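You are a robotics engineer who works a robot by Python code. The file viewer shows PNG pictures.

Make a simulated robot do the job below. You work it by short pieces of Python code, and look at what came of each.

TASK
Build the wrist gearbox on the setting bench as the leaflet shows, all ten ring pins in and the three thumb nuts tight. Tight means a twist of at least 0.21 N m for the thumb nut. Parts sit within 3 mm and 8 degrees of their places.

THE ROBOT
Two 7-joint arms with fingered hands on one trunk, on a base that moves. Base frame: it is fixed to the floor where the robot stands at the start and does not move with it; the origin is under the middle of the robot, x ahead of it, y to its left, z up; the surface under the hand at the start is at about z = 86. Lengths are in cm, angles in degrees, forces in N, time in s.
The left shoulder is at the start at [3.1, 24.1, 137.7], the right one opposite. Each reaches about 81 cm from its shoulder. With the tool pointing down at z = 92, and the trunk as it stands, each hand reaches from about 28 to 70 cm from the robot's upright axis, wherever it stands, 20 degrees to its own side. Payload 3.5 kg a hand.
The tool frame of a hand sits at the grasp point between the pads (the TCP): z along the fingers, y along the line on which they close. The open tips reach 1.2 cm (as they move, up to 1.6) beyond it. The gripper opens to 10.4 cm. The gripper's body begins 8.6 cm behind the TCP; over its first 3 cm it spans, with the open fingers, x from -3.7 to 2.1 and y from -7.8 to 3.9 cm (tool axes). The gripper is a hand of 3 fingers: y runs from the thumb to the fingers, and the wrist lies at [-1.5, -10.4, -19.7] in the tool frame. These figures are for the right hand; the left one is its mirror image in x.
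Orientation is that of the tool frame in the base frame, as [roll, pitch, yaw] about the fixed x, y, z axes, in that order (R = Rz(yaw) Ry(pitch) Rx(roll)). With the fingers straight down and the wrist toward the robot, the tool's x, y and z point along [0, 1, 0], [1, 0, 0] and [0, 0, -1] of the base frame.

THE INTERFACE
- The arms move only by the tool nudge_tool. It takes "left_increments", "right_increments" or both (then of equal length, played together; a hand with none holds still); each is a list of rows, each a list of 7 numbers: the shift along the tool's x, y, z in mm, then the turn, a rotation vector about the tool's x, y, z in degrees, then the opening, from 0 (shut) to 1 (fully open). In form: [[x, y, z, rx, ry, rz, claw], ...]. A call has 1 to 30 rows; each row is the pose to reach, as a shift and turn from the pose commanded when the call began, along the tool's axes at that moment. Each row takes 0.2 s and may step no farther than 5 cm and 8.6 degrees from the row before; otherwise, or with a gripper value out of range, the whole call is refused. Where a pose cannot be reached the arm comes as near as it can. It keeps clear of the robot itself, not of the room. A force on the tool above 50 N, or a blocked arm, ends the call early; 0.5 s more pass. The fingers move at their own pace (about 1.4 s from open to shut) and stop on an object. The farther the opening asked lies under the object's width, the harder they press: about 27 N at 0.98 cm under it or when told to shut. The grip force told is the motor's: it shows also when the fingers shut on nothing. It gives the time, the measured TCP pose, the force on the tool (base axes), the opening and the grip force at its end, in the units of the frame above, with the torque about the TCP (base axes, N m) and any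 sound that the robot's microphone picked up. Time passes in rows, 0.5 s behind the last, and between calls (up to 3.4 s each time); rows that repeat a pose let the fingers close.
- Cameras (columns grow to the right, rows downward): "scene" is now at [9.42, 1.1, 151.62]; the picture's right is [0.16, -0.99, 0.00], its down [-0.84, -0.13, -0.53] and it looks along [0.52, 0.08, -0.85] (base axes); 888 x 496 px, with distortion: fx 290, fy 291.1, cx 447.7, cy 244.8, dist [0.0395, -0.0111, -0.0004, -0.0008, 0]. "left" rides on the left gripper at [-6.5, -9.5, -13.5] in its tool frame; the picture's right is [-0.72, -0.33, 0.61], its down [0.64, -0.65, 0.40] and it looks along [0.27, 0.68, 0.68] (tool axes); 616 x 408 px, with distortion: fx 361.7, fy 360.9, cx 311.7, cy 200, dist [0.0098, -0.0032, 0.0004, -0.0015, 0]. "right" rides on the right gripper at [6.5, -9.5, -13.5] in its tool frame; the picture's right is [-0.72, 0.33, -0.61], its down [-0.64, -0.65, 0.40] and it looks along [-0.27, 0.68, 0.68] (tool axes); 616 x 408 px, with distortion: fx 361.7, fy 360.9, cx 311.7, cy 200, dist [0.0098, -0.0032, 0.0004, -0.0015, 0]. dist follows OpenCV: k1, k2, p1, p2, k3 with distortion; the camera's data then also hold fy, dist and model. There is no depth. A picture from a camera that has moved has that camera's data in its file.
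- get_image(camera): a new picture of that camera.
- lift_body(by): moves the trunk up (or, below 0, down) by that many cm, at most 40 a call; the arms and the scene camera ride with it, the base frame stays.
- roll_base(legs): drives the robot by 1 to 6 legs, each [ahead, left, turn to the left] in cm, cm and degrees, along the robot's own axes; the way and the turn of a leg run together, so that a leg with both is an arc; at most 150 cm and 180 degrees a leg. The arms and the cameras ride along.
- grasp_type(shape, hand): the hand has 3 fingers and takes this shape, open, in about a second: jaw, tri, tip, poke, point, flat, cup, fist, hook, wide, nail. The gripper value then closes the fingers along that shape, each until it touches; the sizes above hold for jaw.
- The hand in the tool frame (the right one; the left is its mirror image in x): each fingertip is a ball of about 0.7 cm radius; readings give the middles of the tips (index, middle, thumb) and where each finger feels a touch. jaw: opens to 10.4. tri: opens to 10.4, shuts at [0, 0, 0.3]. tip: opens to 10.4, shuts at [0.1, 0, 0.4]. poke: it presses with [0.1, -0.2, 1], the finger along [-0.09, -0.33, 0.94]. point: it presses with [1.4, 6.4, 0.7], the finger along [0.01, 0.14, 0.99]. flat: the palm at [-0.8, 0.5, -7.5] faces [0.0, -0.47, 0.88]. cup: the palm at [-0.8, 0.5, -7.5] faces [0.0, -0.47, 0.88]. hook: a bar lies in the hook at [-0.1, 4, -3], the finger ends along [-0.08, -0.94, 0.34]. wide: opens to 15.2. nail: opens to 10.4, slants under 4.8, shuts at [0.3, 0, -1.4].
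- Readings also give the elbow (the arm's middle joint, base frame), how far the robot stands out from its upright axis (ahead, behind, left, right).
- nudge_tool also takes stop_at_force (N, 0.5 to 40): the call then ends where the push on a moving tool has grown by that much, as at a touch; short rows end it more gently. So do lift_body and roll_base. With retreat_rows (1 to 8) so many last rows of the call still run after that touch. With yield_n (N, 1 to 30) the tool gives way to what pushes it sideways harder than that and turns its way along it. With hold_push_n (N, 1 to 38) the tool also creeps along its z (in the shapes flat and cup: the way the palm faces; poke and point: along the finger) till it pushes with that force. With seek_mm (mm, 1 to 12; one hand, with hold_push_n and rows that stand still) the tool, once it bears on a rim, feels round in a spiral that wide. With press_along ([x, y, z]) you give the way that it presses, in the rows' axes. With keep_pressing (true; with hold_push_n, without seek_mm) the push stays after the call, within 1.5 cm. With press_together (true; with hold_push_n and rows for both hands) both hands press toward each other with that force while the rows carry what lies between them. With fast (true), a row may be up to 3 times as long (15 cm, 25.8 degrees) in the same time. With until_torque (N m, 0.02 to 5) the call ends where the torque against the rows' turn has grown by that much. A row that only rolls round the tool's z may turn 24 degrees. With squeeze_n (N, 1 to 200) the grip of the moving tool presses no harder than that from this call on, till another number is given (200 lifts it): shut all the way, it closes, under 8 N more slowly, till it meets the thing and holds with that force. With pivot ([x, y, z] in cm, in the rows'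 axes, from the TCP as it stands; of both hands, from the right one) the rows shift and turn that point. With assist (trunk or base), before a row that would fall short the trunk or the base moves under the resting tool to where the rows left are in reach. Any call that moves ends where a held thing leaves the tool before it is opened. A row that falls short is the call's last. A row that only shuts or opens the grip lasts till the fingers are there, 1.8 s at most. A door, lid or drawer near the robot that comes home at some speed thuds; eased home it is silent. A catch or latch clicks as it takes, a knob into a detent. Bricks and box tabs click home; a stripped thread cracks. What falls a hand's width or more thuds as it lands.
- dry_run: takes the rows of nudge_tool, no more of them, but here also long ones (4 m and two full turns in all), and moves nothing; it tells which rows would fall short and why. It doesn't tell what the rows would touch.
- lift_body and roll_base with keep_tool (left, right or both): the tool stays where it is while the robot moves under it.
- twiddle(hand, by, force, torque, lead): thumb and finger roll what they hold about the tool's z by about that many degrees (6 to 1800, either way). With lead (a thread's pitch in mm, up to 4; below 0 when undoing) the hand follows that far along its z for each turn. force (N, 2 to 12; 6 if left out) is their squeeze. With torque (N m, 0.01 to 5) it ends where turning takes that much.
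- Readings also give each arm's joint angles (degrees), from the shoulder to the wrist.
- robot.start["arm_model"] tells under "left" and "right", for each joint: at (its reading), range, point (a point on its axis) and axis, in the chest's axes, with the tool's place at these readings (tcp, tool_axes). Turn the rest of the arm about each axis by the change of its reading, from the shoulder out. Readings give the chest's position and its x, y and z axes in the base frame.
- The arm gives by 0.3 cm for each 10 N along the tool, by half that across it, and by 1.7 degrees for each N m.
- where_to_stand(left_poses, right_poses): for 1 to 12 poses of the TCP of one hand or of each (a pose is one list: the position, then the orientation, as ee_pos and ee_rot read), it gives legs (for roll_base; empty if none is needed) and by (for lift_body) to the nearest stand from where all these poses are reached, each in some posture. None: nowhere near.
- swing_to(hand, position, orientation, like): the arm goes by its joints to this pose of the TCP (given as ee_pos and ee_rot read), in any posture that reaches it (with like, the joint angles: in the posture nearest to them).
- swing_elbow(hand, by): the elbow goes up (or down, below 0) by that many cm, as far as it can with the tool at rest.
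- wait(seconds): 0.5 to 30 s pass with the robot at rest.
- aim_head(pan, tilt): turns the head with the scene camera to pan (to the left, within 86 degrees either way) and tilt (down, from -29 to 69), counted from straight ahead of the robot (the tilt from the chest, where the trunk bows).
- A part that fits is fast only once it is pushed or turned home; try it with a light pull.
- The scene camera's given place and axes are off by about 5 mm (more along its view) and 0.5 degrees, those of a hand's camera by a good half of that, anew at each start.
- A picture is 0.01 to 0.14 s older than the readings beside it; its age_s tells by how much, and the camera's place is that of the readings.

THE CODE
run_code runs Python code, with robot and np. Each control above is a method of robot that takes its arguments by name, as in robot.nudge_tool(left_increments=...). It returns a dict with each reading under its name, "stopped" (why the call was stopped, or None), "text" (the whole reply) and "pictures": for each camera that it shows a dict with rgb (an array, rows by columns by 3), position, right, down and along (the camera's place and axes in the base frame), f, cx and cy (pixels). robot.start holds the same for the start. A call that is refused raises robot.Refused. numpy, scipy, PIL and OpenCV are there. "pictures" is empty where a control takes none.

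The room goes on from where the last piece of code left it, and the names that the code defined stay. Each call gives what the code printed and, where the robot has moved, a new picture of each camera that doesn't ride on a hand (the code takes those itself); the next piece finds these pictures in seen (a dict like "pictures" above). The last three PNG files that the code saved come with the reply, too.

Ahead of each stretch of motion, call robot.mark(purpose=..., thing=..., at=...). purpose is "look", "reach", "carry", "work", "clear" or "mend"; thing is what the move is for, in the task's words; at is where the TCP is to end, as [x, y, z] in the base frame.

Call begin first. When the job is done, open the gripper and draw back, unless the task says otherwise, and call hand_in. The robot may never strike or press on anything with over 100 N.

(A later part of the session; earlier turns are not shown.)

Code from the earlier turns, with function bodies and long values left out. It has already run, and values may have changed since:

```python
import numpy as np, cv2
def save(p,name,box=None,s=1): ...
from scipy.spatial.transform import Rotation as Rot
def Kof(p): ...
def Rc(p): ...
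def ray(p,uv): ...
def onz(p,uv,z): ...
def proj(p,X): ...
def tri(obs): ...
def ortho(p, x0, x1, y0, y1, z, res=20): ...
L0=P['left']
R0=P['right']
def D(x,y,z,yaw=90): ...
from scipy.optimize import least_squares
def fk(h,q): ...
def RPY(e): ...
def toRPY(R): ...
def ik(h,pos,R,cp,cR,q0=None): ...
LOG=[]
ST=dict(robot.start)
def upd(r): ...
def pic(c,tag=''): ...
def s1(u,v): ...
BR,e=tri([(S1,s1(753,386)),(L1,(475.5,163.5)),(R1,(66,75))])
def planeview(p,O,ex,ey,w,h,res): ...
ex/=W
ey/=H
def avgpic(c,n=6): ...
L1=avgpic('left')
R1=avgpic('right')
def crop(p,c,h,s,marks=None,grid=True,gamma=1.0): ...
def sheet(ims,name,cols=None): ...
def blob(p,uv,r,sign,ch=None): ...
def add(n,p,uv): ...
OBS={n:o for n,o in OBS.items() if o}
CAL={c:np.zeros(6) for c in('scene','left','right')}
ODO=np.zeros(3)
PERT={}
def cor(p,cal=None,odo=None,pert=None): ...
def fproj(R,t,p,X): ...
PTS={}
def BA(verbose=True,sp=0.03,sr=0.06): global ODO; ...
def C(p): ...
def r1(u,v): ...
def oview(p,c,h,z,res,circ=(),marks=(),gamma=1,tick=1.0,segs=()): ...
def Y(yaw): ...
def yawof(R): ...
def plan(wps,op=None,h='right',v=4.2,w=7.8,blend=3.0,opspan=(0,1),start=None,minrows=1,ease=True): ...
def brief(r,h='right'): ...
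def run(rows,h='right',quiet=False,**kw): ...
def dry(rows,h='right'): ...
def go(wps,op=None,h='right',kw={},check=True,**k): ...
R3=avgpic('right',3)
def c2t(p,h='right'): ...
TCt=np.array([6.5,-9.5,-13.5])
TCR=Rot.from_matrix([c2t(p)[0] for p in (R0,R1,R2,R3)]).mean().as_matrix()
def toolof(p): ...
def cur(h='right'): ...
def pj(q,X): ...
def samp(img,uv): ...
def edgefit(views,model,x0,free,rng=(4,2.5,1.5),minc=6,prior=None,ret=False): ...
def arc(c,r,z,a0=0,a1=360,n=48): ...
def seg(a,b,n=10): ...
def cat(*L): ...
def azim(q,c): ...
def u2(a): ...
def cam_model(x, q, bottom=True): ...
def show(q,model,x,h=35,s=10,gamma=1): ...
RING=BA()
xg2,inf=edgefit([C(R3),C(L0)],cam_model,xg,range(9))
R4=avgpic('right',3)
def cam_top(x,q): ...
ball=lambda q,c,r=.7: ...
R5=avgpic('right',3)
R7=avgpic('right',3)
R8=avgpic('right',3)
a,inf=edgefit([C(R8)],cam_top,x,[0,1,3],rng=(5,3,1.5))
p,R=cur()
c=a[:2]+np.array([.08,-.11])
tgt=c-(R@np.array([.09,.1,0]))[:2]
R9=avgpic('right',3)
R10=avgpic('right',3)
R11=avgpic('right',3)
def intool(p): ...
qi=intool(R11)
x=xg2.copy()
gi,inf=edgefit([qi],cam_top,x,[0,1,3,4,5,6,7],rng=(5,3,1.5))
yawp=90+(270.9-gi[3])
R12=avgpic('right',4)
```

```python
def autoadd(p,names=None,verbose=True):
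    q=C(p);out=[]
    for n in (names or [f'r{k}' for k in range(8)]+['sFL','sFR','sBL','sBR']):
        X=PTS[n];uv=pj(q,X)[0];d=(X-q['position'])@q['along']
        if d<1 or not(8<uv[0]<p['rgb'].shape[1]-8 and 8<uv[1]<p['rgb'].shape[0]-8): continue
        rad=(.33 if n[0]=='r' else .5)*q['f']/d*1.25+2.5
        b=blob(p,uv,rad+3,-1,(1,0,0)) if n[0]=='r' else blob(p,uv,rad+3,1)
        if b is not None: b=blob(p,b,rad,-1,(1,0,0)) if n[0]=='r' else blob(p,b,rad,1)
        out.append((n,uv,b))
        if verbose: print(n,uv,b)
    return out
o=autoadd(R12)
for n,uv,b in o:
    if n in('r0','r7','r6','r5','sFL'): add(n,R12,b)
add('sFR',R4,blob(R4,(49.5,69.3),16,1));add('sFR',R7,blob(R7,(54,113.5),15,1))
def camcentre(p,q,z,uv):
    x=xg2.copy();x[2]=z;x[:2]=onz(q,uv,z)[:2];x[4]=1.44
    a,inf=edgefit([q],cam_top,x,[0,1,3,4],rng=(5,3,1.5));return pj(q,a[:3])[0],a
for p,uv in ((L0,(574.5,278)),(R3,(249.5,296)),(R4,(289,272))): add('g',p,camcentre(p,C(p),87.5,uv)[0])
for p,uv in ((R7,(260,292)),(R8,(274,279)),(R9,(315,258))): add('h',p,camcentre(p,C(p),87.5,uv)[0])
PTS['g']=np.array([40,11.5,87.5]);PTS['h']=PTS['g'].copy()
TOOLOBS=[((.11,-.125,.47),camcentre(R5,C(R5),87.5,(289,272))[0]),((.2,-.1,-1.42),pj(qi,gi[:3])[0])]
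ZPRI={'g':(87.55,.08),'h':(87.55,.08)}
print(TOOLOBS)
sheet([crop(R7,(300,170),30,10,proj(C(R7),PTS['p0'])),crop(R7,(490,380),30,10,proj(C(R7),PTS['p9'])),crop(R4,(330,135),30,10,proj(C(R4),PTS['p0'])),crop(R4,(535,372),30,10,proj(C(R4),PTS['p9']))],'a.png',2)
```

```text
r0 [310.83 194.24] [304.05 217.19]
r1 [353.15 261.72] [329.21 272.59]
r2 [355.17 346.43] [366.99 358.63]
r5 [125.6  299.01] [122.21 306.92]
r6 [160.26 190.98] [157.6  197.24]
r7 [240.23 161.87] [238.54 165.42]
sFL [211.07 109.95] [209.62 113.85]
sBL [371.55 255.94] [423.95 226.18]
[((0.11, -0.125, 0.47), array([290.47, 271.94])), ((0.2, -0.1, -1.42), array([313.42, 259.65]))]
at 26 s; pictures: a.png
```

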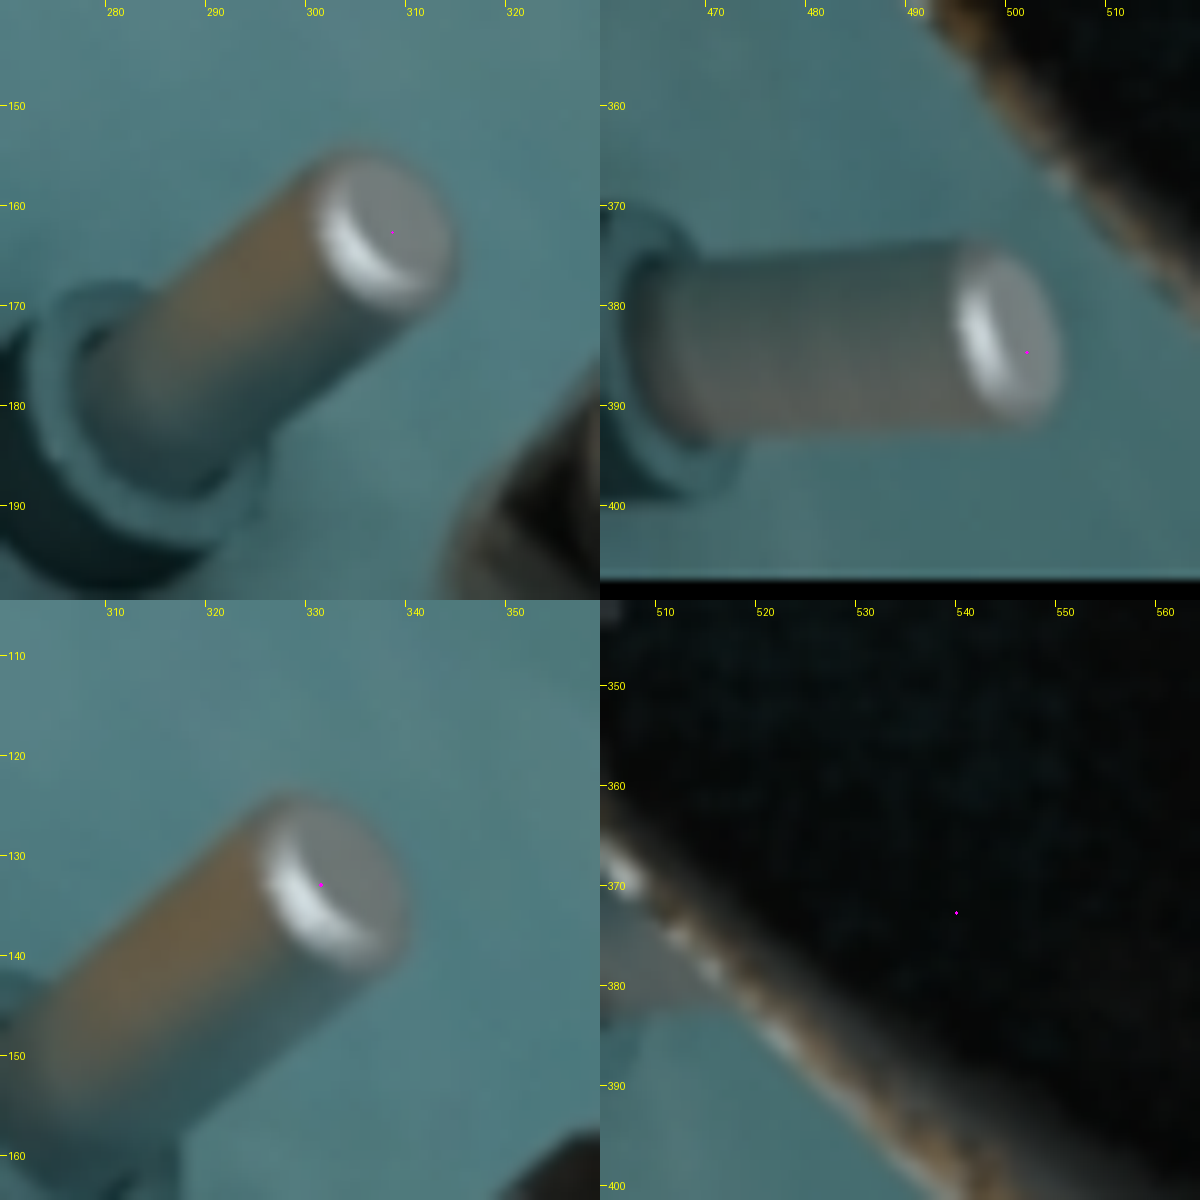

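```python
circ_model=lambda x,q: arc(x[:2],x[3],x[2],n=32)
def dotfit(p,n,uv0,q=None):
    q=q or C(p);z=PTS[n][2];c=onz(q,uv0,z)
    x,inf=edgefit([q],circ_model,[c[0],c[1],z,.3 if n[0]=='r' else .45],[0,1,3],rng=(3,2,1.5));return pj(q,x[:3])[0],x[3],inf
for n,uv in dict(r0=(309,199),r7=(238.3,166.8),r6=(157.6,197.2),r5=(122.2,306.9),sFL=(209.6,113.8)).items():
    b,rr,inf=dotfit(R12,n,uv);print(n,b,rr,inf);add(n,R12,b)
add('p0',R7,(308.3,162.7));add('p9',R7,(500.3,383.0));add('p0',R4,(333.1,132.8))
def BA(verbose=True,sp=0.09,sr=0.09):
    global ODO
    names=[n for n in OBS if (n[0] in 'sp' and len(OBS[n])>=1) or (n[0] not in 'rsp' and len(OBS[n])>=2)]
    ids=sorted({i for n in OBS for i in OBS[n]})
    X0=[PTS[n] if n in PTS else onz(cor(LOG[list(OBS[n])[0]]),list(OBS[n].values())[0],{'s':87,'p':90}.get(n[0],87)) for n in names]
    x0=np.r_[CAL['scene'],CAL['left'],CAL['right'],ODO,RING,[PTS['sFR'][2],PTS['p0'][2]],np.ravel([PERT.get(i,np.zeros(6)) for i in ids]),np.ravel(X0)]
    byid={i:[n for n in OBS if i in OBS[n] and (n in names or n[0]=='r')] for i in ids}
    base={i:(Rc(LOG[i]),np.array(LOG[i]['position'])) for i in ids}
    rm=lambda v:cv2.Rodrigues(np.radians(np.array(v,float)))[0]
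    def un(x):
        pts={n:x[28+6*len(ids)+3*k:31+6*len(ids)+3*k] for k,n in enumerate(names)}
        cx,cy,cz,rr,a=x[21:26]
        for k in range(8): pts[f'r{k}']=np.array([cx+rr*np.cos(np.radians(a-45*k)),cy+rr*np.sin(np.radians(a-45*k)),cz])
        return pts
    def f(x,det=False):
        pts=un(x);res=[];dd={}
        for j,i in enumerate(ids):
            p=LOG[i];c=['scene','left','right'].index(p['cam']);cal=x[6*c:6*c+6];pe=x[28+6*j:34+6*j]
            if not byid[i]: continue
            R,t=base[i];t=t+R@cal[3:]+pe[3:];R=rm(pe[:3])@R@rm(cal[:3])
            if p['tag']=='start': Z=rm([0,0,x[20]]);t=Z@t+[x[18],x[19],0];R=Z@R
            e=fproj(R,t,p,np.array([pts[n] for n in byid[i]]))-np.array([OBS[n][i] for n in byid[i]])
            dd[i]=e;res.append((e/np.array([0.25 if n[0] in'rs' else 0.45 for n in byid[i]])[:,None]).ravel())
        e=fproj(TCR@rm(x[12:15]),TCt+TCR@x[15:18],R0,np.array([a for a,b in TOOLOBS]))-np.array([b for a,b in TOOLOBS]);dd[-1]=e;res.append(e.ravel()/1.3)
        res+=[x[0:3]/.5,x[3:6]/np.array([.5,.5,.8]),x[6:9]/.3,x[9:12]/np.array([.3,.3,.45]),x[12:15]/.3,x[15:18]/np.array([.3,.3,.45]),x[18:21]/.3]
        res.append((x[28:28+6*len(ids)].reshape(-1,6)/np.array([sr]*3+[sp]*3)).ravel())
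        res.append(np.array([(pts[n][2]-x[26 if n[0]=='s' else 27])/.02 for n in names if n[0] in 'sp']))
        res.append(np.array([(pts[n][2]-m)/sd for n,(m,sd) in ZPRI.items() if n in pts]))
        return dd if det else np.concatenate(res)
    s=least_squares(f,x0,loss='soft_l1',f_scale=2,max_nfev=25)
    x=s.x
    for c,k in zip(('scene','left','right'),range(3)): CAL[c]=x[6*k:6*k+6].copy()
    ODO=x[18:21].copy();PTS.update(un(x))
    for j,i in enumerate(ids): PERT[i]=x[28+6*j:34+6*j].copy()
    sd=np.sqrt(np.diag(np.linalg.pinv(s.jac.T@s.jac)))
    if verbose:
        print('CAL',CAL,'ODO',ODO,'\nsd right',sd[12:18],'\nring',x[21:26],sd[21:26],'z',x[26:28])
        for i,e in f(x,True).items(): print(i,LOG[i]['cam'],len(e),'rms %.2f max %.2f'%(np.sqrt((e**2).mean()),np.abs(e).max()),PERT.get(i,e.ravel()))
    return x[21:26]
RING=BA();print(PTS['g'],PTS['h'])
```

```text
r0 [309.19 198.83] 0.3051408109294956 n=32 inl=1.00 med=0.06
r7 [238.29 166.92] 0.3158213175602707 n=32 inl=1.00 med=0.01
r6 [157.68 197.21] 0.3317546986015889 n=32 inl=1.00 med=0.01
r5 [122.33 306.82] 0.33472508323959854 n=32 inl=1.00 med=0.01
sFL [209.83 113.66] 0.42540574724501223 n=32 inl=1.00 med=0.13
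CAL {'scene': array([ 0.71,  0.58,  0.21, -0.18, -0.02,  0.17]), 'left': array([-0.15,  0.18, -0.18,  0.03, -0.07,  0.02]), 'right': array([ 0.13, -0.35, -0.14,  0.2 ,  0.19,  0.16])} ODO [-0.02  0.07  0.12] 
sd right [0.15 0.14 0.14 0.05 0.06 0.1 ] 
ring [51.24 34.19 89.93  6.98 90.96] [0.1  0.08 0.13 0.03 0.18] z [86.86 90.2 ]
0 scene 18 rms 0.14 max 0.42 [-0.03  0.   -0.01  0.01 -0.01 -0.01]
1 left 10 rms 0.11 max 0.25 [-0.02  0.01 -0.01 -0.02 -0.03 -0.01]
2 right 7 rms 0.06 max 0.16 [ 0.03 -0.02  0.01  0.01  0.04  0.04]
6 left 4 rms 0.11 max 0.17 [-0.    0.    0.02  0.01  0.03  0.01]
7 right 12 rms 0.08 max 0.30 [ 0.   -0.01 -0.03  0.05 -0.05 -0.06]
8 scene 10 rms 0.26 max 0.83 [ 0.03 -0.01 -0.01 -0.01  0.01  0.01]
11 right 4 rms 0.34 max 0.78 [-0.04  0.    0.15  0.03 -0.02 -0.02]
13 right 3 rms 0.42 max 0.78 [ 0.17 -0.01 -0.15  0.01  0.06  0.02]
16 right 4 rms 0.15 max 0.34 [-0.08  0.    0.04 -0.05  0.    0.07]
17 right 1 rms 0.11 max 0.16 [-0.01  0.03 -0.02 -0.13 -0.06 -0.03]
18 right 1 rms 0.02 max 0.03 [ 0.   -0.01  0.01  0.02  0.02  0.01]
21 right 5 rms 0.06 max 0.12 [-0.03 -0.03  0.01  0.05  0.02 -0.03]
-1 right 2 rms 0.38 max 0.72 [-0.15 -0.   -0.19 -0.72]
[40.12 11.39 87.55] [39.93 11.47 87.55]
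at 26 s; pictures: none, as the robot has not moved
```

```python
ZP0=dict(ZPRI);ZPRI={}
RING=BA();print(PTS['g'],PTS['h'])
sheet([crop(R3,(175,312),20,14),crop(R7,(183,303),20,14),crop(R4,(202,288),20,14),crop(L0,(563,322),20,14),crop(R3,(56,170),20,14),crop(R7,(62,152),20,14),crop(R4,(60,115),20,14),crop(L0,(460,337),20,14)],'a.png',4)
```

```text
CAL {'scene': array([ 0.71,  0.58,  0.21, -0.19, -0.02,  0.17]), 'left': array([-0.15,  0.18, -0.18,  0.03, -0.07,  0.02]), 'right': array([ 0.13, -0.35, -0.14,  0.2 ,  0.19,  0.16])} ODO [-0.02  0.07  0.12] 
sd right [0.15 0.14 0.14 0.06 0.07 0.12] 
ring [51.24 34.19 89.93  6.98 90.96] [0.11 0.08 0.17 0.03 0.18] z [86.87 90.21]
0 scene 18 rms 0.14 max 0.42 [-0.03  0.   -0.01  0.01 -0.01 -0.01]
1 left 10 rms 0.11 max 0.25 [-0.02  0.01 -0.01 -0.02 -0.03 -0.01]
2 right 7 rms 0.06 max 0.16 [ 0.03 -0.02  0.01  0.01  0.04  0.04]
6 left 4 rms 0.11 max 0.17 [-0.    0.    0.02  0.01  0.03  0.01]
7 right 12 rms 0.08 max 0.30 [ 0.   -0.01 -0.03  0.05 -0.05 -0.06]
8 scene 10 rms 0.26 max 0.83 [ 0.03 -0.01 -0.01 -0.01  0.01  0.01]
11 right 4 rms 0.34 max 0.78 [-0.04  0.    0.15  0.03 -0.02 -0.02]
13 right 3 rms 0.42 max 0.78 [ 0.17 -0.01 -0.15  0.01  0.06  0.02]
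16 right 4 rms 0.15 max 0.34 [-0.08  0.    0.04 -0.05  0.    0.07]
17 right 1 rms 0.11 max 0.16 [-0.01  0.03 -0.02 -0.13 -0.06 -0.03]
18 right 1 rms 0.02 max 0.03 [ 0.   -0.01  0.01  0.03  0.01  0.01]
21 right 5 rms 0.06 max 0.12 [-0.03 -0.03  0.01  0.05  0.02 -0.03]
-1 right 2 rms 0.38 max 0.71 [-0.16  0.   -0.2  -0.71]
[40.12 11.39 87.55] [39.92 11.48 87.57]
at 26 s; pictures: none, as the robot has not moved
```

View /workdir/runs/start0/a.png

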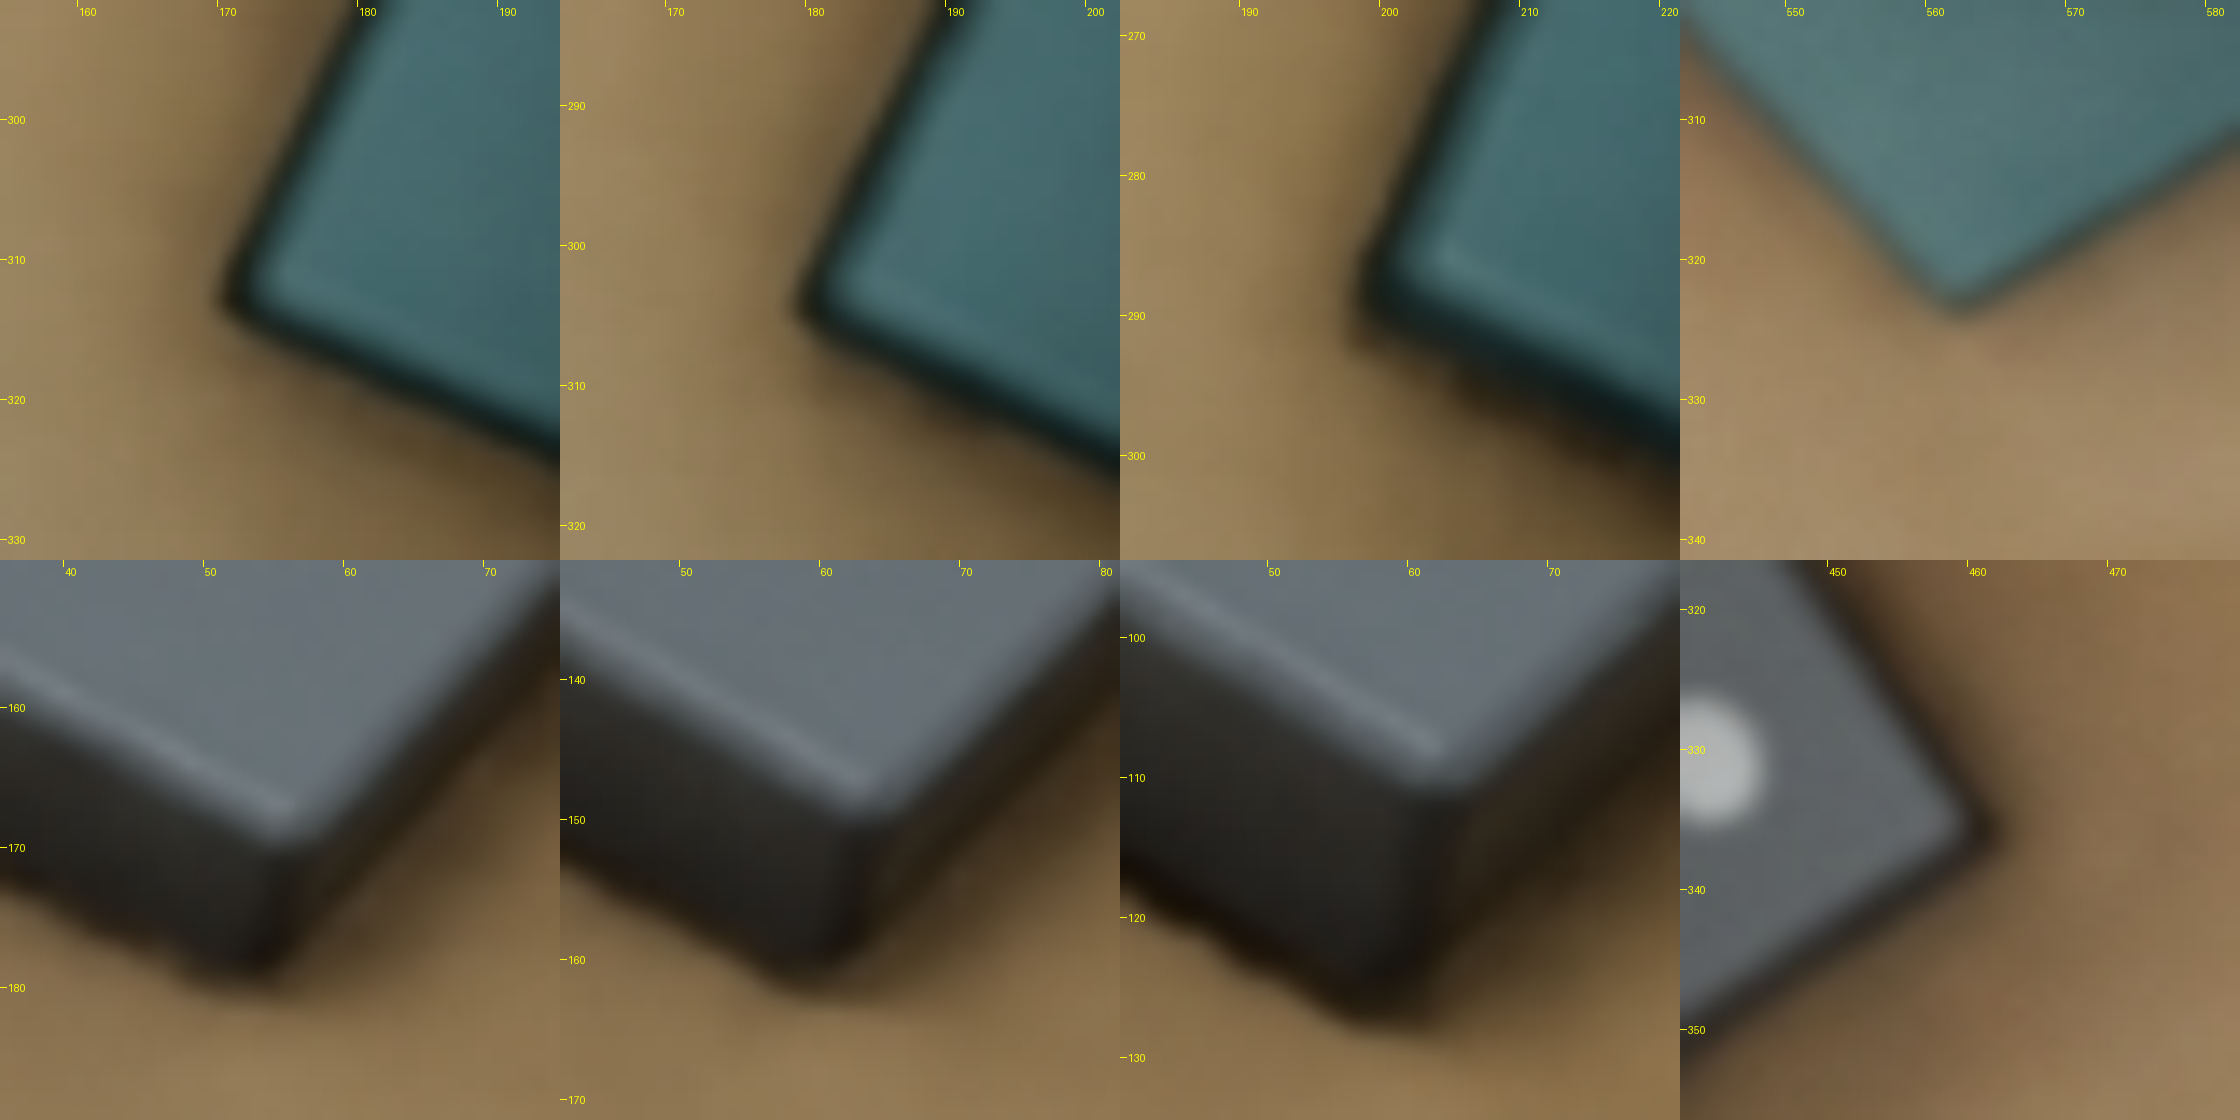

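```python
ZPRI=ZP0
m,e=tri([(C(R3),(173.6,312.6)),(C(R7),(181.5,303.5)),(C(R4),(201.8,287.2)),(C(L0),(562.2,323))]);print('mat top',m,e)
pl,e=tri([(C(R3),(56,168.5)),(C(R7),(63.3,148.7)),(C(R4),(62.7,109.6)),(C(L0),(460,335.3))]);print('plate top',pl,e)
for dz in (.3,.5,.8,1,1.2): print(dz,pj(C(R4),m-[0,0,dz]),pj(C(R4),pl-[0,0,dz]))
xa,inf=edgefit([C(R3),C(R4),C(L0)],cam_top,[40.12,11.39,87.55,167.5,1.44,.3,.72,.48,.7],range(8));print(xa,inf)
cb=lambda x,q:(lambda a:arc(x[:2],x[4],x[2]-x[8],a-70,a+20,20))(azim(q,x[:2]))
for p in (R3,R4):
    xb,inf=edgefit([C(p)],cb,np.r_[xa[:8],.7],[8],rng=(2,1.5));print(xb[8],inf)
print(np.linalg.norm(PTS['sFR']-PTS['sFL']),np.linalg.norm(PTS['sFR']-PTS['sBR']),np.linalg.norm(PTS['p0']-PTS['p7'])/7)
```

```text
mat top [37.81 14.74 86.54] [array([-0.5, -1. ]), array([ 1.1, -0.4]), array([-0.2,  1.6]), array([-0.1,  0.2])]
plate top [41.21 22.93 87.5 ] [array([ 1.2, -0.1]), array([ 1.1, -0.8]), array([-1.4,  1. ]), array([-0.1,  0.4])]
0.3 [[198.8  290.48]] [[ 60.2  115.03]]
0.5 [[196.96 291.59]] [[ 59.48 117.91]]
0.8 [[194.27 293.22]] [[ 58.42 122.12]]
1 [[192.51 294.28]] [[ 57.74 124.86]]
1.2 [[190.78 295.32]] [[ 57.06 127.55]]
[ 40.15  11.36  87.47 168.13   1.45   0.31   0.72   0.51   0.7 ] n=279 inl=0.67 med=0.27
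0.7259431360305728 n=20 inl=1.00 med=0.19
0.6564264209180419 n=20 inl=0.80 med=0.19
19.26628617332273 17.204605661481693 4.807368176086574
at 26 s; pictures: none, as the robot has not moved
```

```python
TLR,TLt=c2t(L1,'left');TLt=np.array([-6.5,-9.5,-13.5])
def lview(camp,yaw):
    R=Y(yaw);t=np.array(camp)-R@TLt;q=dict(L1);q['position']=np.array(camp,float);q['right'],q['down'],q['along']=(R@TLR).T
    return t,pj(q,[[*RING[:2],90],[*RING[:2],96]]),pj(q,arc(RING,7.6,90,n=24)[0])
for camp,yaw in [((32,46.5,106.5),70),((32,46.5,107),65),((32,46.5,107.5),60),((31,47,107.5),66)]:
    t,c,ring=lview(camp,yaw);print(camp,yaw,t,c.ravel(),ring.min(0),ring.max(0))
t,_,_=lview((31.5,46.5,107.3),65)
rows=plan([((t[0]-3,t[1]+1,102),72),(t,65)],op=0.1,h='left');dry(rows,'left')
```

```text
(32, 46.5, 106.5) 70 [43.15 49.36 93.  ] [404.54  41.1  359.15 -31.7 ] [317.81 -51.88] [529.58 135.86]
(32, 46.5, 107) 65 [43.36 48.38 93.5 ] [383.81  64.82 336.87   0.08] [302.57 -23.3 ] [498.4  156.43]
(32, 46.5, 107.5) 60 [43.48 47.38 94.  ] [365.5   87.81 317.36  29.97] [288.98   3.45] [471.37 177.87]
(31, 47, 107.5) 66 [42.32 49.07 94.  ] [385.04  59.22 340.23  -3.86] [306.16 -25.92] [494.81 147.02]
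10 rows; every row is in reach
left fingertips at the last pose, as now bent (base frame): [[47.8, 45.4, 93.6], [48.6, 46.9, 93.5], [37.4, 50.9, 93.7]]
at 26 s; pictures: scene
```

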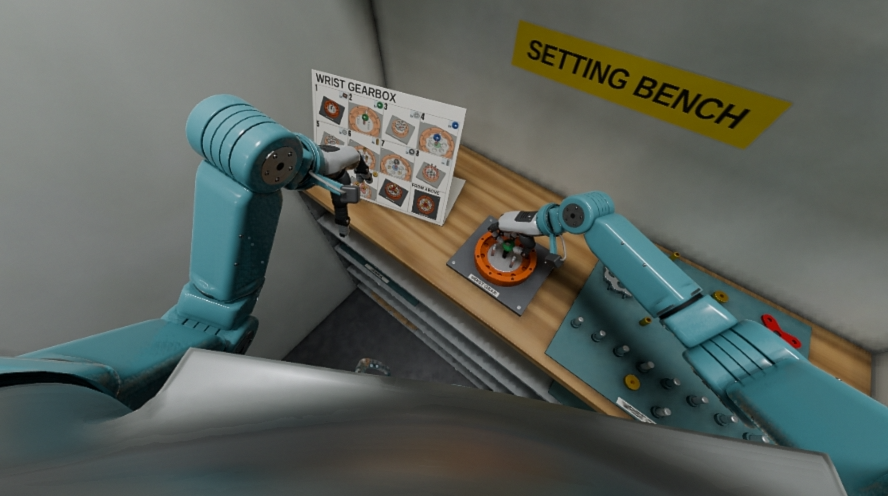

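```python
def lview2(camp,yaw,uv):
    R=Y(yaw);q=dict(L1);q['position']=np.array(camp,float);q['right'],q['down'],q['along']=(R@TLR).T
    d0=ray(q,uv)[0];d1=np.r_[RING[:2],91.5]-camp;d1/=np.linalg.norm(d1)
    ax=np.cross(d0,d1);A=Rot.from_rotvec(ax/np.linalg.norm(ax)*np.arccos(d0@d1)).as_matrix();R=A@R
    q['right'],q['down'],q['along']=(R@TLR).T;t=np.array(camp)-R@TLt
    return t,R,q
nL=np.cross(ex,ey)
for camp,yaw,uv in [((31.5,46.5,107.3),65,(450,170)),((32,45,108),65,(450,160)),((33,46,108),55,(450,170)),((32,45,108),75,(450,160))]:
    t,R,q=lview2(camp,yaw,uv);ring=pj(q,arc(RING,7.6,90,n=24)[0])
    pts=np.array([[0,0,1],[0,4.2,-4],[0,4,-9],[0,7,0],[1.5,-10.4,-19.7]])@R.T+t
    print(camp,t,toRPY(R),ring.min(0),ring.max(0),pj(q,[*RING[:2],96]),'\n leaflet dist',(pts-BR)@nL,'axis dist',np.hypot(*(pts[:,:2]-RING[:2]).T),pts[-1])
    print(robot.dry_run(left_increments=plan([(t,R)],op=.1,h='left'))['text'])
```

```text
(31.5, 46.5, 107.3) [46.41 45.91 97.7 ] [159.43   2.76  63.85] [375.17 110.1 ] [583.49 270.86] [[416.74 125.15]] 
 leaflet dist [ 9.37  9.96 12.74  6.42 24.64] axis dist [12.39 11.11 12.58  9.01 28.23] [ 32.43  55.24 112.4 ]
every row is in reach
left fingertips at the last pose, as now bent (base frame): [[51.1, 43.1, 99.6], [51.9, 44.5, 99.4], [41.4, 48.3, 95.5]]
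(32, 45, 108) [46.51 45.62 97.81] [163.03   0.49  66.25] [375.01  93.97] [587.3  265.27] [[415.25 116.35]] 
 leaflet dist [ 9.41  9.79 12.59  6.1  25.3 ] axis dist [12.16 10.54 11.6   8.86 26.66] [ 32.8   53.44 113.6 ]
every row is in reach
left fingertips at the last pose, as now bent (base frame): [[51.3, 42.9, 99.3], [52.1, 44.4, 99.2], [41.3, 47.9, 96.0]]
(33, 46, 108) [47.9  45.19 98.4 ] [162.08  -2.76  59.04] [378.23  99.06] [587.59 278.02] [[411.46 129.26]] 
 leaflet dist [ 8.51  9.42 12.3   5.94 23.67] axis dist [11.3   9.43 10.41  7.83 25.9 ] [ 34.6   54.04 114.  ]
every row is in reach
left fingertips at the last pose, as now bent (base frame): [[52.3, 41.8, 100.0], [53.3, 43.2, 100.0], [43.1, 48.2, 96.5]]
(32, 45, 108) [45.93 45.77 97.05] [163.8    6.19  70.6 ] [368.04 101.82] [587.04 262.41] [[421.33 112.07]] 
 leaflet dist [ 9.65  9.48 12.04  5.81 25.21] axis dist [12.46 11.36 12.67  9.6  27.3 ] [ 32.4   53.94 112.81]
every row is in reach
left fingertips at the last pose, as now bent (base frame): [[51.0, 43.5, 98.5], [51.7, 45.1, 98.3], [40.5, 47.5, 95.3]]
at 26 s; pictures: scene
```

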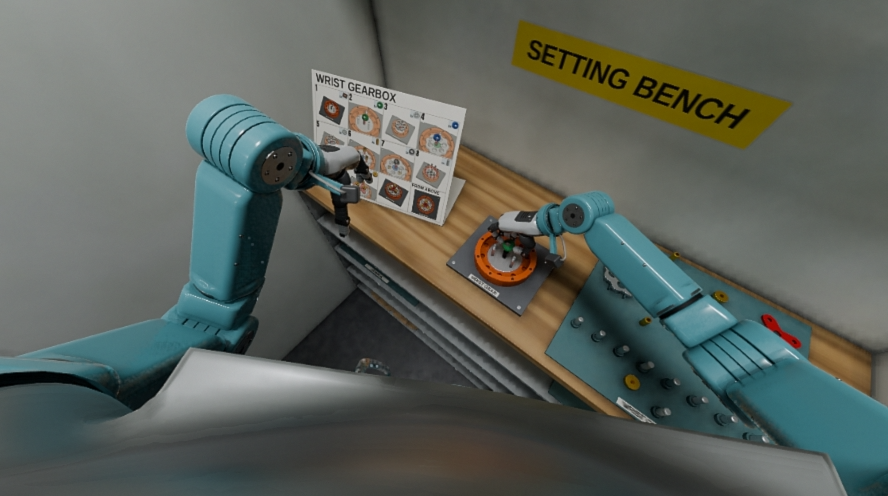

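```python
t,R,q=lview2(np.array((26.8,49.8,110.3)),65,(450,165))
pts=np.array([[0,0,1],[0,4.2,-4],[0,4,-9],[0,7,0],[1.5,-10.4,-19.7]])@R.T+t
print(t,toRPY(R),(pts-BR)@nL,np.hypot(*(pts[:,:2]-RING[:2]).T))
robot.mark(purpose="look",thing="housing and shaft",at=[float(v) for v in t])
r=go([(t,R)],op=0.08,h='left',opspan=(0,.8))
L2=avgpic('left',6);R13=avgpic('right',3)
save(L2,'l.png',None,2);sheet([crop(L2,(455,175),90,6)],'a.png')
```

```text
[ 41.78  49.13 100.81] [158.83   3.02  63.82] [13.58 14.2  16.99 10.66 28.84] [17.35 15.79 17.56 12.69 33.91]
t 28.4 pos [41.66, 49.08, 100.86] rot [158.5, 2.9, 64.1] F [0.7, 0.0, -0.3] T [0.0, -0.01, -0.02] w 0.95 grip 11.1 
  tips [[-0.58, 0.85, 0.3], [1.13, 0.99, 0.29], [-0.13, -0.82, 0.25]] q [19.5, 22.8, -21.9, 95.0, 64.8, -56.0, -40.0]  
  | right_touch: [[0.12, 1.43, -1.18], -, [0.16, -1.56, -1.16]]
  | left joints allow a turn about the tool's z of: [160.0, -60.0]
at 28 s; pictures: scene, l.png, a.png
```

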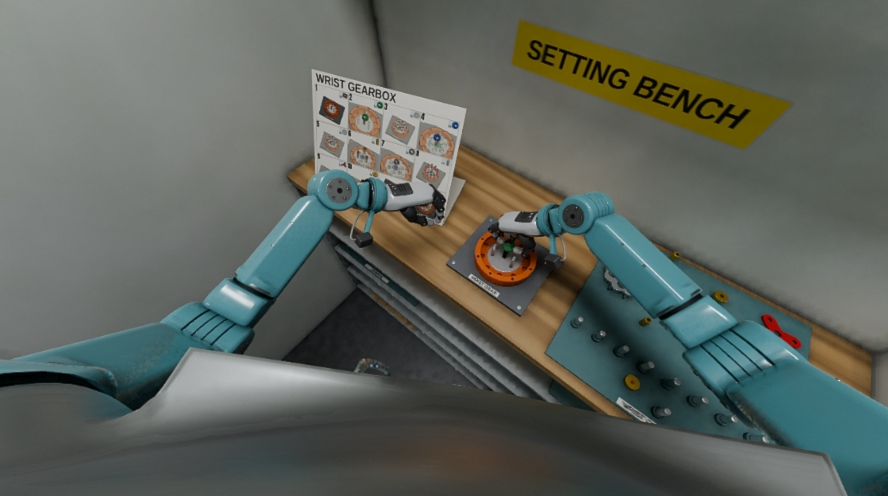

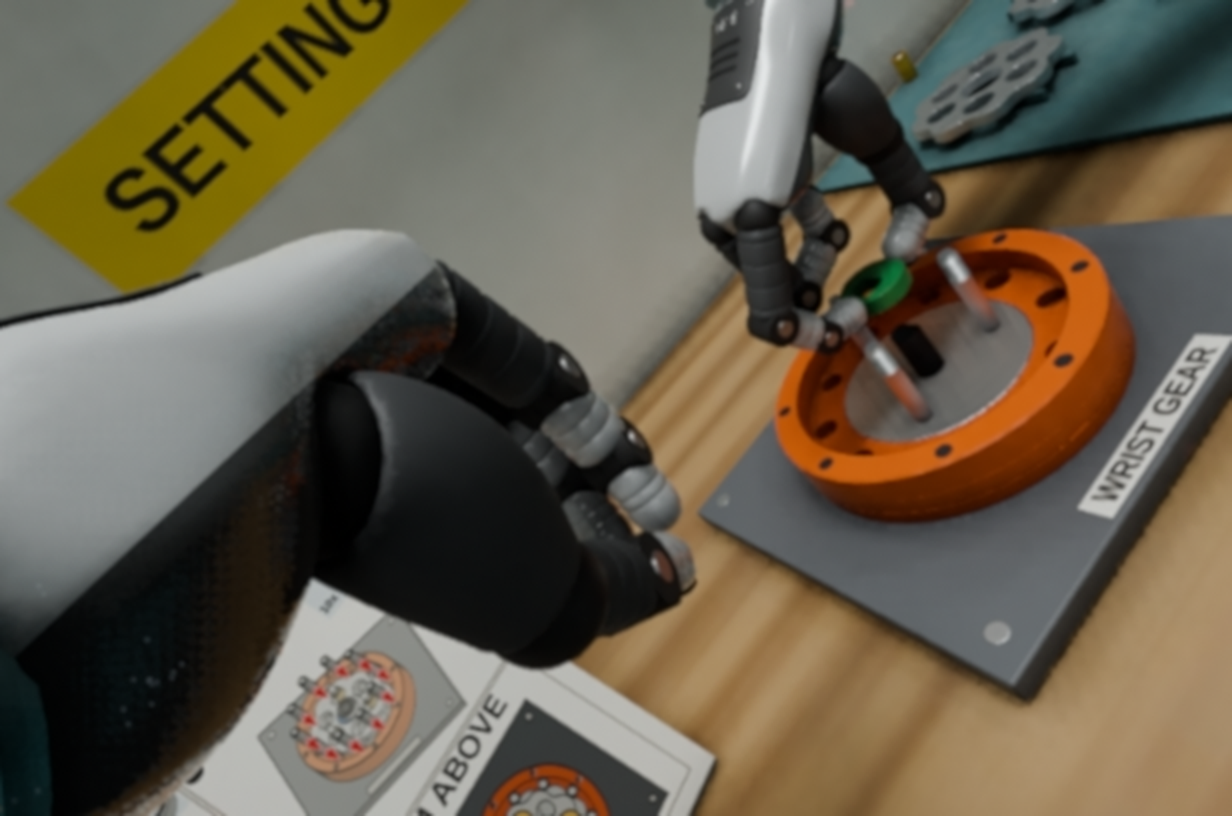

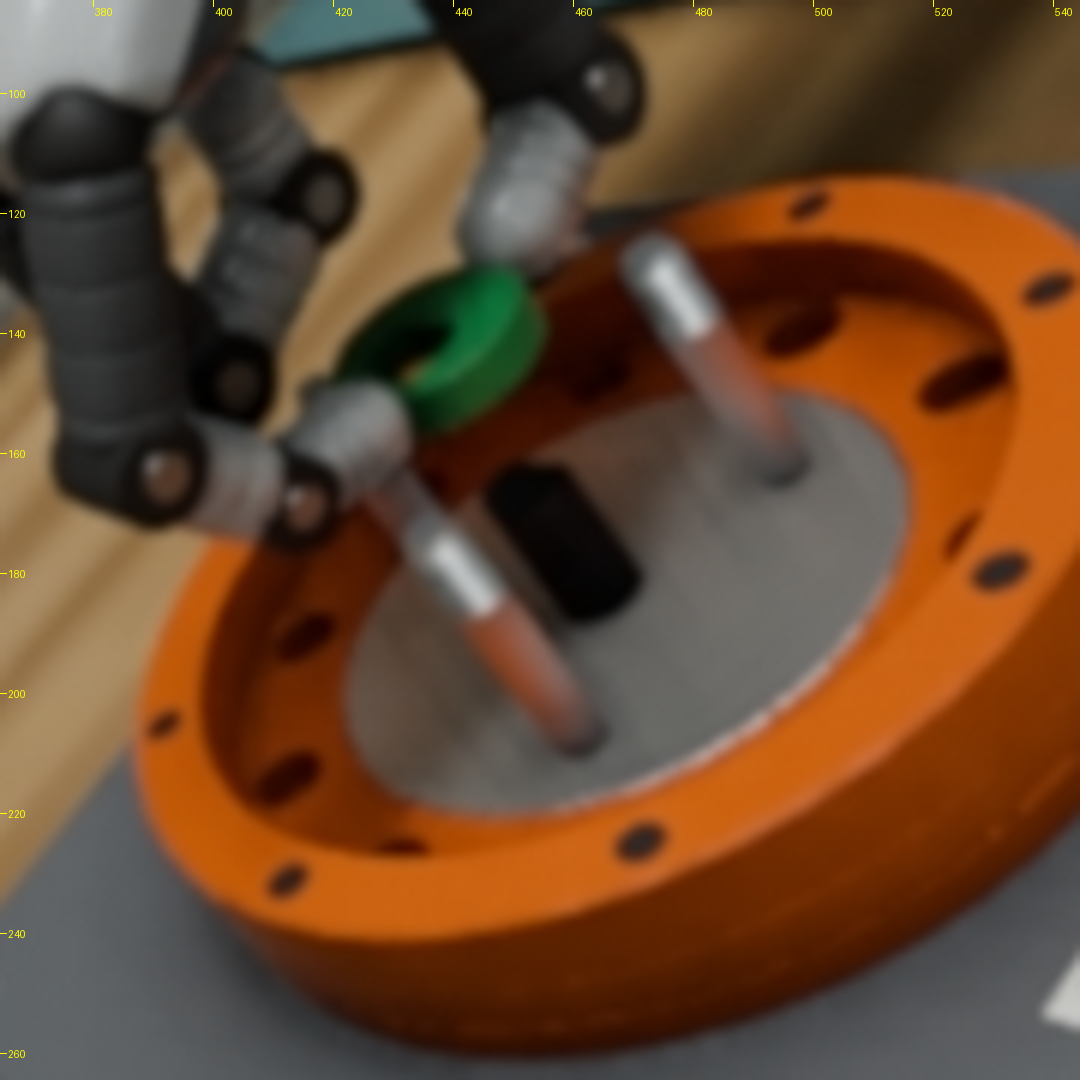

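```python
for n,uv in dict(r1=(392,205.3),r0=(412.5,231.3),r7=(471,225),r6=(531,179.5),r5=(539,132.3),r4=(499.3,118.7),sFL=(498,316),sBL=(361.5,249.5)).items():
    b,rr,inf=dotfit(L2,n,uv);print(n,b,rr,inf);add(n,L2,b)
RING=BA()
def hous_model(x,q):
    # x: zfloor,Rh,rh,Rflange,zfl,Rin,Rout,angle
    c=RING[:2];P_=[]
    for k in range(10):
        h=c+x[1]*u2(x[7]+36*k)
        A,B=arc(h,x[2],x[0],n=16)
        P_.append((A,B))
    P_+=[arc(c,x[3],x[4],n=90),arc(c,x[5],RING[2],n=120),arc(c,x[6],RING[2],n=120)]
    return cat(*P_)
xh,inf=edgefit([C(R1),C(R12),C(L2)],hous_model,[88.6,5.6,.62,4.3,88.6,6.3,7.65,91],range(8),rng=(3,2,1.2));print(xh,inf)
sheet([crop(R12,(215,290),115,4,pj(C(R12),hous_model(xh,0)[0])),crop(L2,(475,180),92,5,pj(C(L2),hous_model(xh,0)[0]))],'a.png')
```

```text
r1 [391.78 205.4 ] 0.27714717033135533 n=32 inl=1.00 med=0.12
r0 [412.48 231.39] 0.2698240403089183 n=32 inl=1.00 med=0.11
r7 [471.26 224.95] 0.2818097973740426 n=32 inl=1.00 med=0.00
r6 [531.28 179.75] 0.2859083491000115 n=32 inl=1.00 med=0.06
r5 [539.41 132.74] 0.28431710616145295 n=32 inl=1.00 med=0.12
r4 [499.28 119.02] 0.2746895363953893 n=32 inl=1.00 med=0.09
sFL [498.21 316.01] 0.43454928745596066 n=32 inl=1.00 med=0.15
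sBL [361.21 249.69] 0.4110170952339988 n=32 inl=0.81 med=0.25
CAL {'scene': array([ 0.77,  0.53,  0.12, -0.14,  0.1 ,  0.15]), 'left': array([-0.1 ,  0.2 , -0.41,  0.06,  0.14, -0.12]), 'right': array([ 0.18, -0.35, -0.16,  0.2 ,  0.19,  0.1 ])} ODO [0.07 0.13 0.05] 
sd right [0.15 0.13 0.13 0.05 0.06 0.09] 
ring [51.15 34.15 90.06  6.96 91.02] [0.08 0.07 0.12 0.02 0.17] z [87.02 90.28]
0 scene 18 rms 0.14 max 0.43 [-0.03  0.01  0.01 -0.   -0.01 -0.01]
1 left 10 rms 0.09 max 0.27 [-0.01 -0.02 -0.02  0.03 -0.02  0.  ]
2 right 7 rms 0.05 max 0.12 [ 0.02  0.    0.02 -0.02  0.04  0.02]
6 left 4 rms 0.07 max 0.14 [ 0.01 -0.02  0.02  0.08  0.03 -0.01]
7 right 12 rms 0.10 max 0.29 [-0.01 -0.01 -0.02  0.02 -0.08 -0.07]
8 scene 10 rms 0.27 max 0.88 [ 0.03 -0.01 -0.02 -0.01  0.01  0.  ]
11 right 4 rms 0.33 max 0.76 [-0.05 -0.    0.14  0.05 -0.04 -0.02]
13 right 3 rms 0.48 max 0.93 [ 0.18 -0.02 -0.2   0.04  0.05  0.03]
16 right 4 rms 0.14 max 0.32 [-0.08 -0.01  0.03 -0.03 -0.02  0.08]
17 right 1 rms 0.11 max 0.16 [-0.02  0.03 -0.02 -0.12 -0.08 -0.02]
18 right 1 rms 0.03 max 0.04 [ 0.   -0.01  0.01  0.03  0.01  0.01]
21 right 5 rms 0.06 max 0.16 [-0.02 -0.01  0.03 -0.    0.02 -0.  ]
22 left 8 rms 0.12 max 0.37 [-0.01  0.06  0.   -0.1   0.1  -0.04]
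-1 right 2 rms 0.39 max 0.61 [-0.27  0.08 -0.39 -0.61]
[88.62  5.6   0.62  4.38 88.62  6.27  7.6  91.14] n=1171 inl=0.65 med=0.31
at 28 s; pictures: a.png
```

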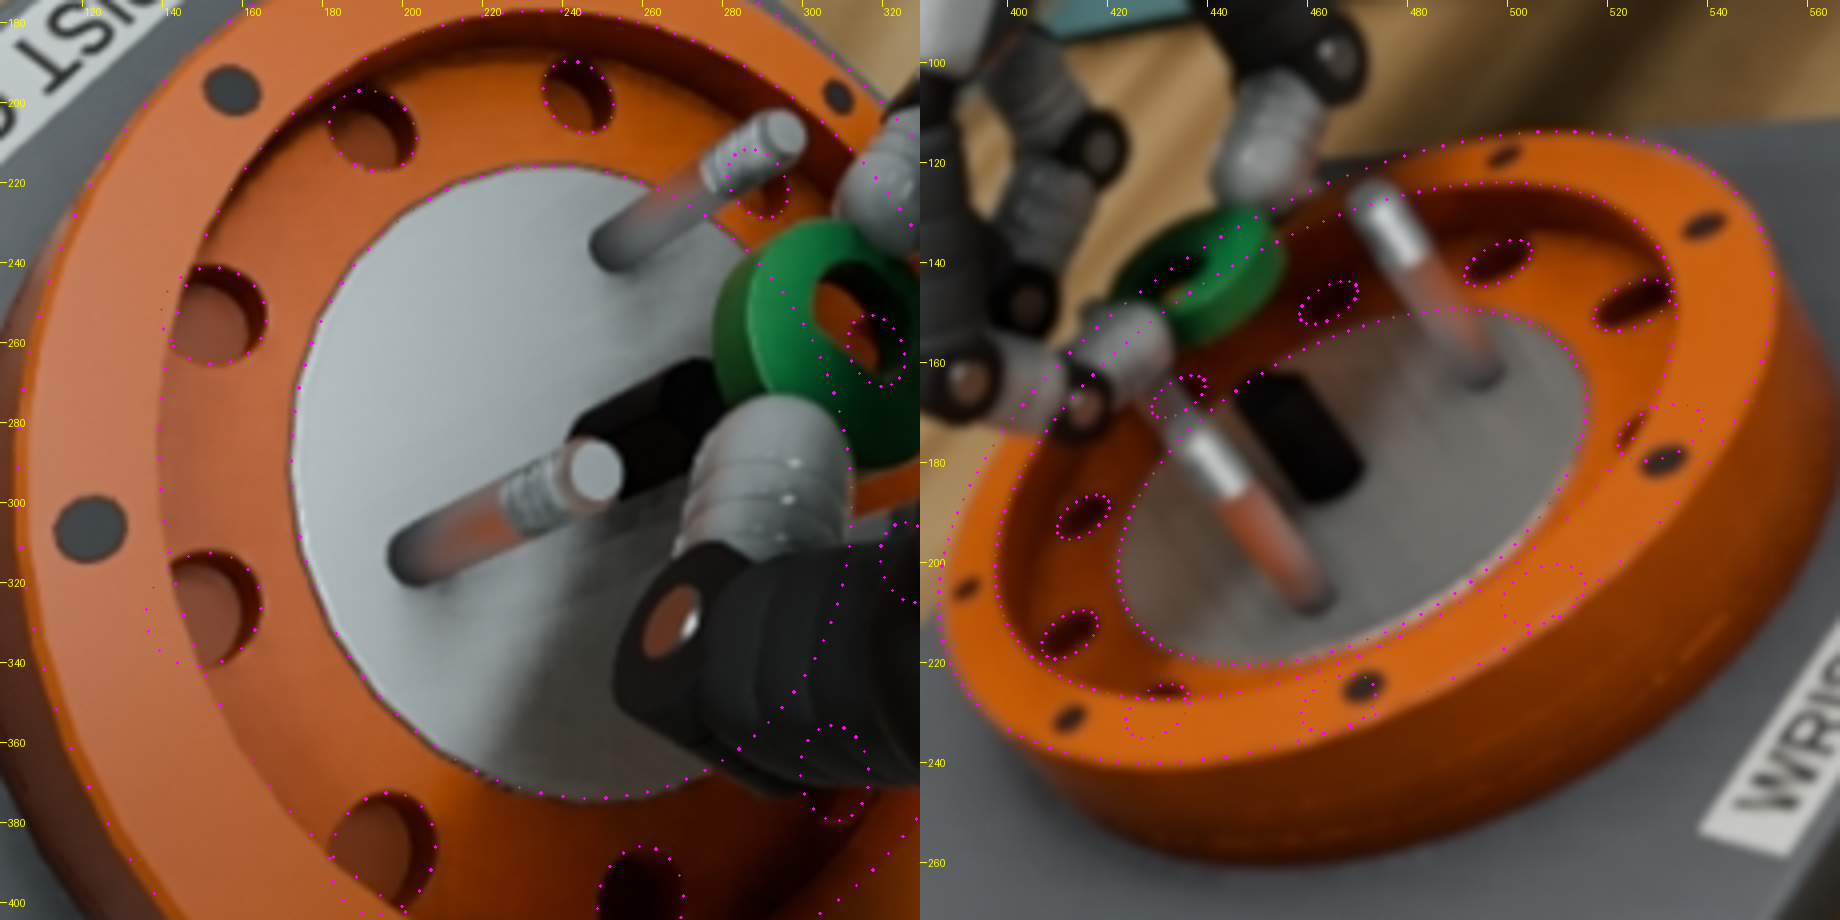

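```python
HC=RING[:2].copy();HA=1.05;ZF=88.62
def sil(q,a,b,r,n=10,t0=.1,t1=.9):
    """two silhouette lines of a cylinder from a to b"""
    a=np.array(a,float);b=np.array(b,float);ax=(b-a)/np.linalg.norm(b-a);v=a-q['position'];v=v-ax*(v@ax);dist=np.linalg.norm(v);v/=dist
    s=np.cross(ax,v);k=r/dist;o=[]
    for sg in(1,-1):
        off=r*(sg*s*np.sqrt(1-k*k)-v*k);t=np.linspace(t0,t1,n)[:,None];o.append((a+off+(b-a)*t,a+off+(b-a)*(t+.01)))
    return cat(*o)
def shaft_model(x,q):
    # cx,cy,ztop,angle,r,flat
    c=x[:2];d=u2(x[3]);t=u2(x[3]+90);half=np.degrees(np.arccos(x[5]/x[4]));L=np.sqrt(x[4]**2-x[5]**2)
    return cat(arc(c,x[4],x[2],x[3]+half,x[3]+360-half,30),seg([*(c+d*x[5]-t*L),x[2]],[*(c+d*x[5]+t*L),x[2]],14),arc(c,x[4],ZF,azim(q,c)-85,azim(q,c)+20,10))
xs,inf=edgefit([C(R1),C(R12),C(L2)],shaft_model,[*HC,90.95,271,.7,.47],[2,3,4,5],rng=(2.5,1.5,1),minc=3);print('shaft',xs,inf)
def stud_model(x,q):
    o=[]
    for k in range(3):
        c=HC+x[0]*u2(x[1]+120*k);o+=[sil(q,[*c,ZF],[*c,91],x[2]),arc(c,x[4],x[3],n=16),arc(c,x[2],ZF,azim(q,c)-80,azim(q,c)+80,8)]
    return cat(*o)
xt,inf=edgefit([C(R1),C(R12),C(L2)],stud_model,[3.2,1,.35,92.7,.27],range(5),rng=(3,2,1));print('studs',xt,inf)
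def tilt(AB,c,tx,ty):
    T=Rot.from_rotvec(np.radians([tx,ty,0])).as_matrix();c=np.array(c[:3]);return (AB[0]-c)@T.T+c,(AB[1]-c)@T.T+c
def cam_full(x,q):
    a=azim(q,x[:2]);h=x[:2]-u2(x[3])*x[5]
    return tilt(cat(cam_model(x,q,False),arc(x[:2],x[4],x[2]-x[8],a-85,a+85,30)),x[:3],x[9],x[10])
c0,e=tri([(C(R12),(313.4,259.6)),(C(L2),(436.5,139.5))]);print(c0,e)
xc,inf=edgefit([C(R12),C(L2)],cam_full,[*c0,271,1.46,.3,.72,.49,.7,0,0],[0,1,2,3,4,9,10],rng=(3,2,1.2));print('cam',xc,inf)
print('hole',xc[:2]-u2(xc[3])*.3-HC,'tool',toolof(R12)[0],ST['right_ee_pos'])
m=lambda q:np.vstack([pj(q,f(x,q)[0]) for f,x in((shaft_model,xs),(stud_model,xt),(cam_full,xc))])
sheet([crop(R12,(280,265),65,7,m(C(R12)),gamma=.6),crop(L2,(458,165),50,9,m(C(L2)),gamma=.6)],'a.png')
```

```text
shaft [ 51.15  34.15  91.06 274.04   0.65   0.39] n=139 inl=0.73 med=0.30
studs [ 3.1   1.14  0.39 92.67  0.42] n=290 inl=0.74 med=0.27
[51.08 34.05 94.24] [array([-2.6,  0.2]), array([-1.4, -0.2])]
cam [ 51.2   34.16  94.17 268.31   1.46   0.3    0.72   0.49   0.7    1.83   0.05] n=210 inl=0.57 med=0.42
hole [0.06 0.31] tool [51.23 34.   93.14] [51.16, 33.89, 93.08]
at 28 s; pictures: a.png
```

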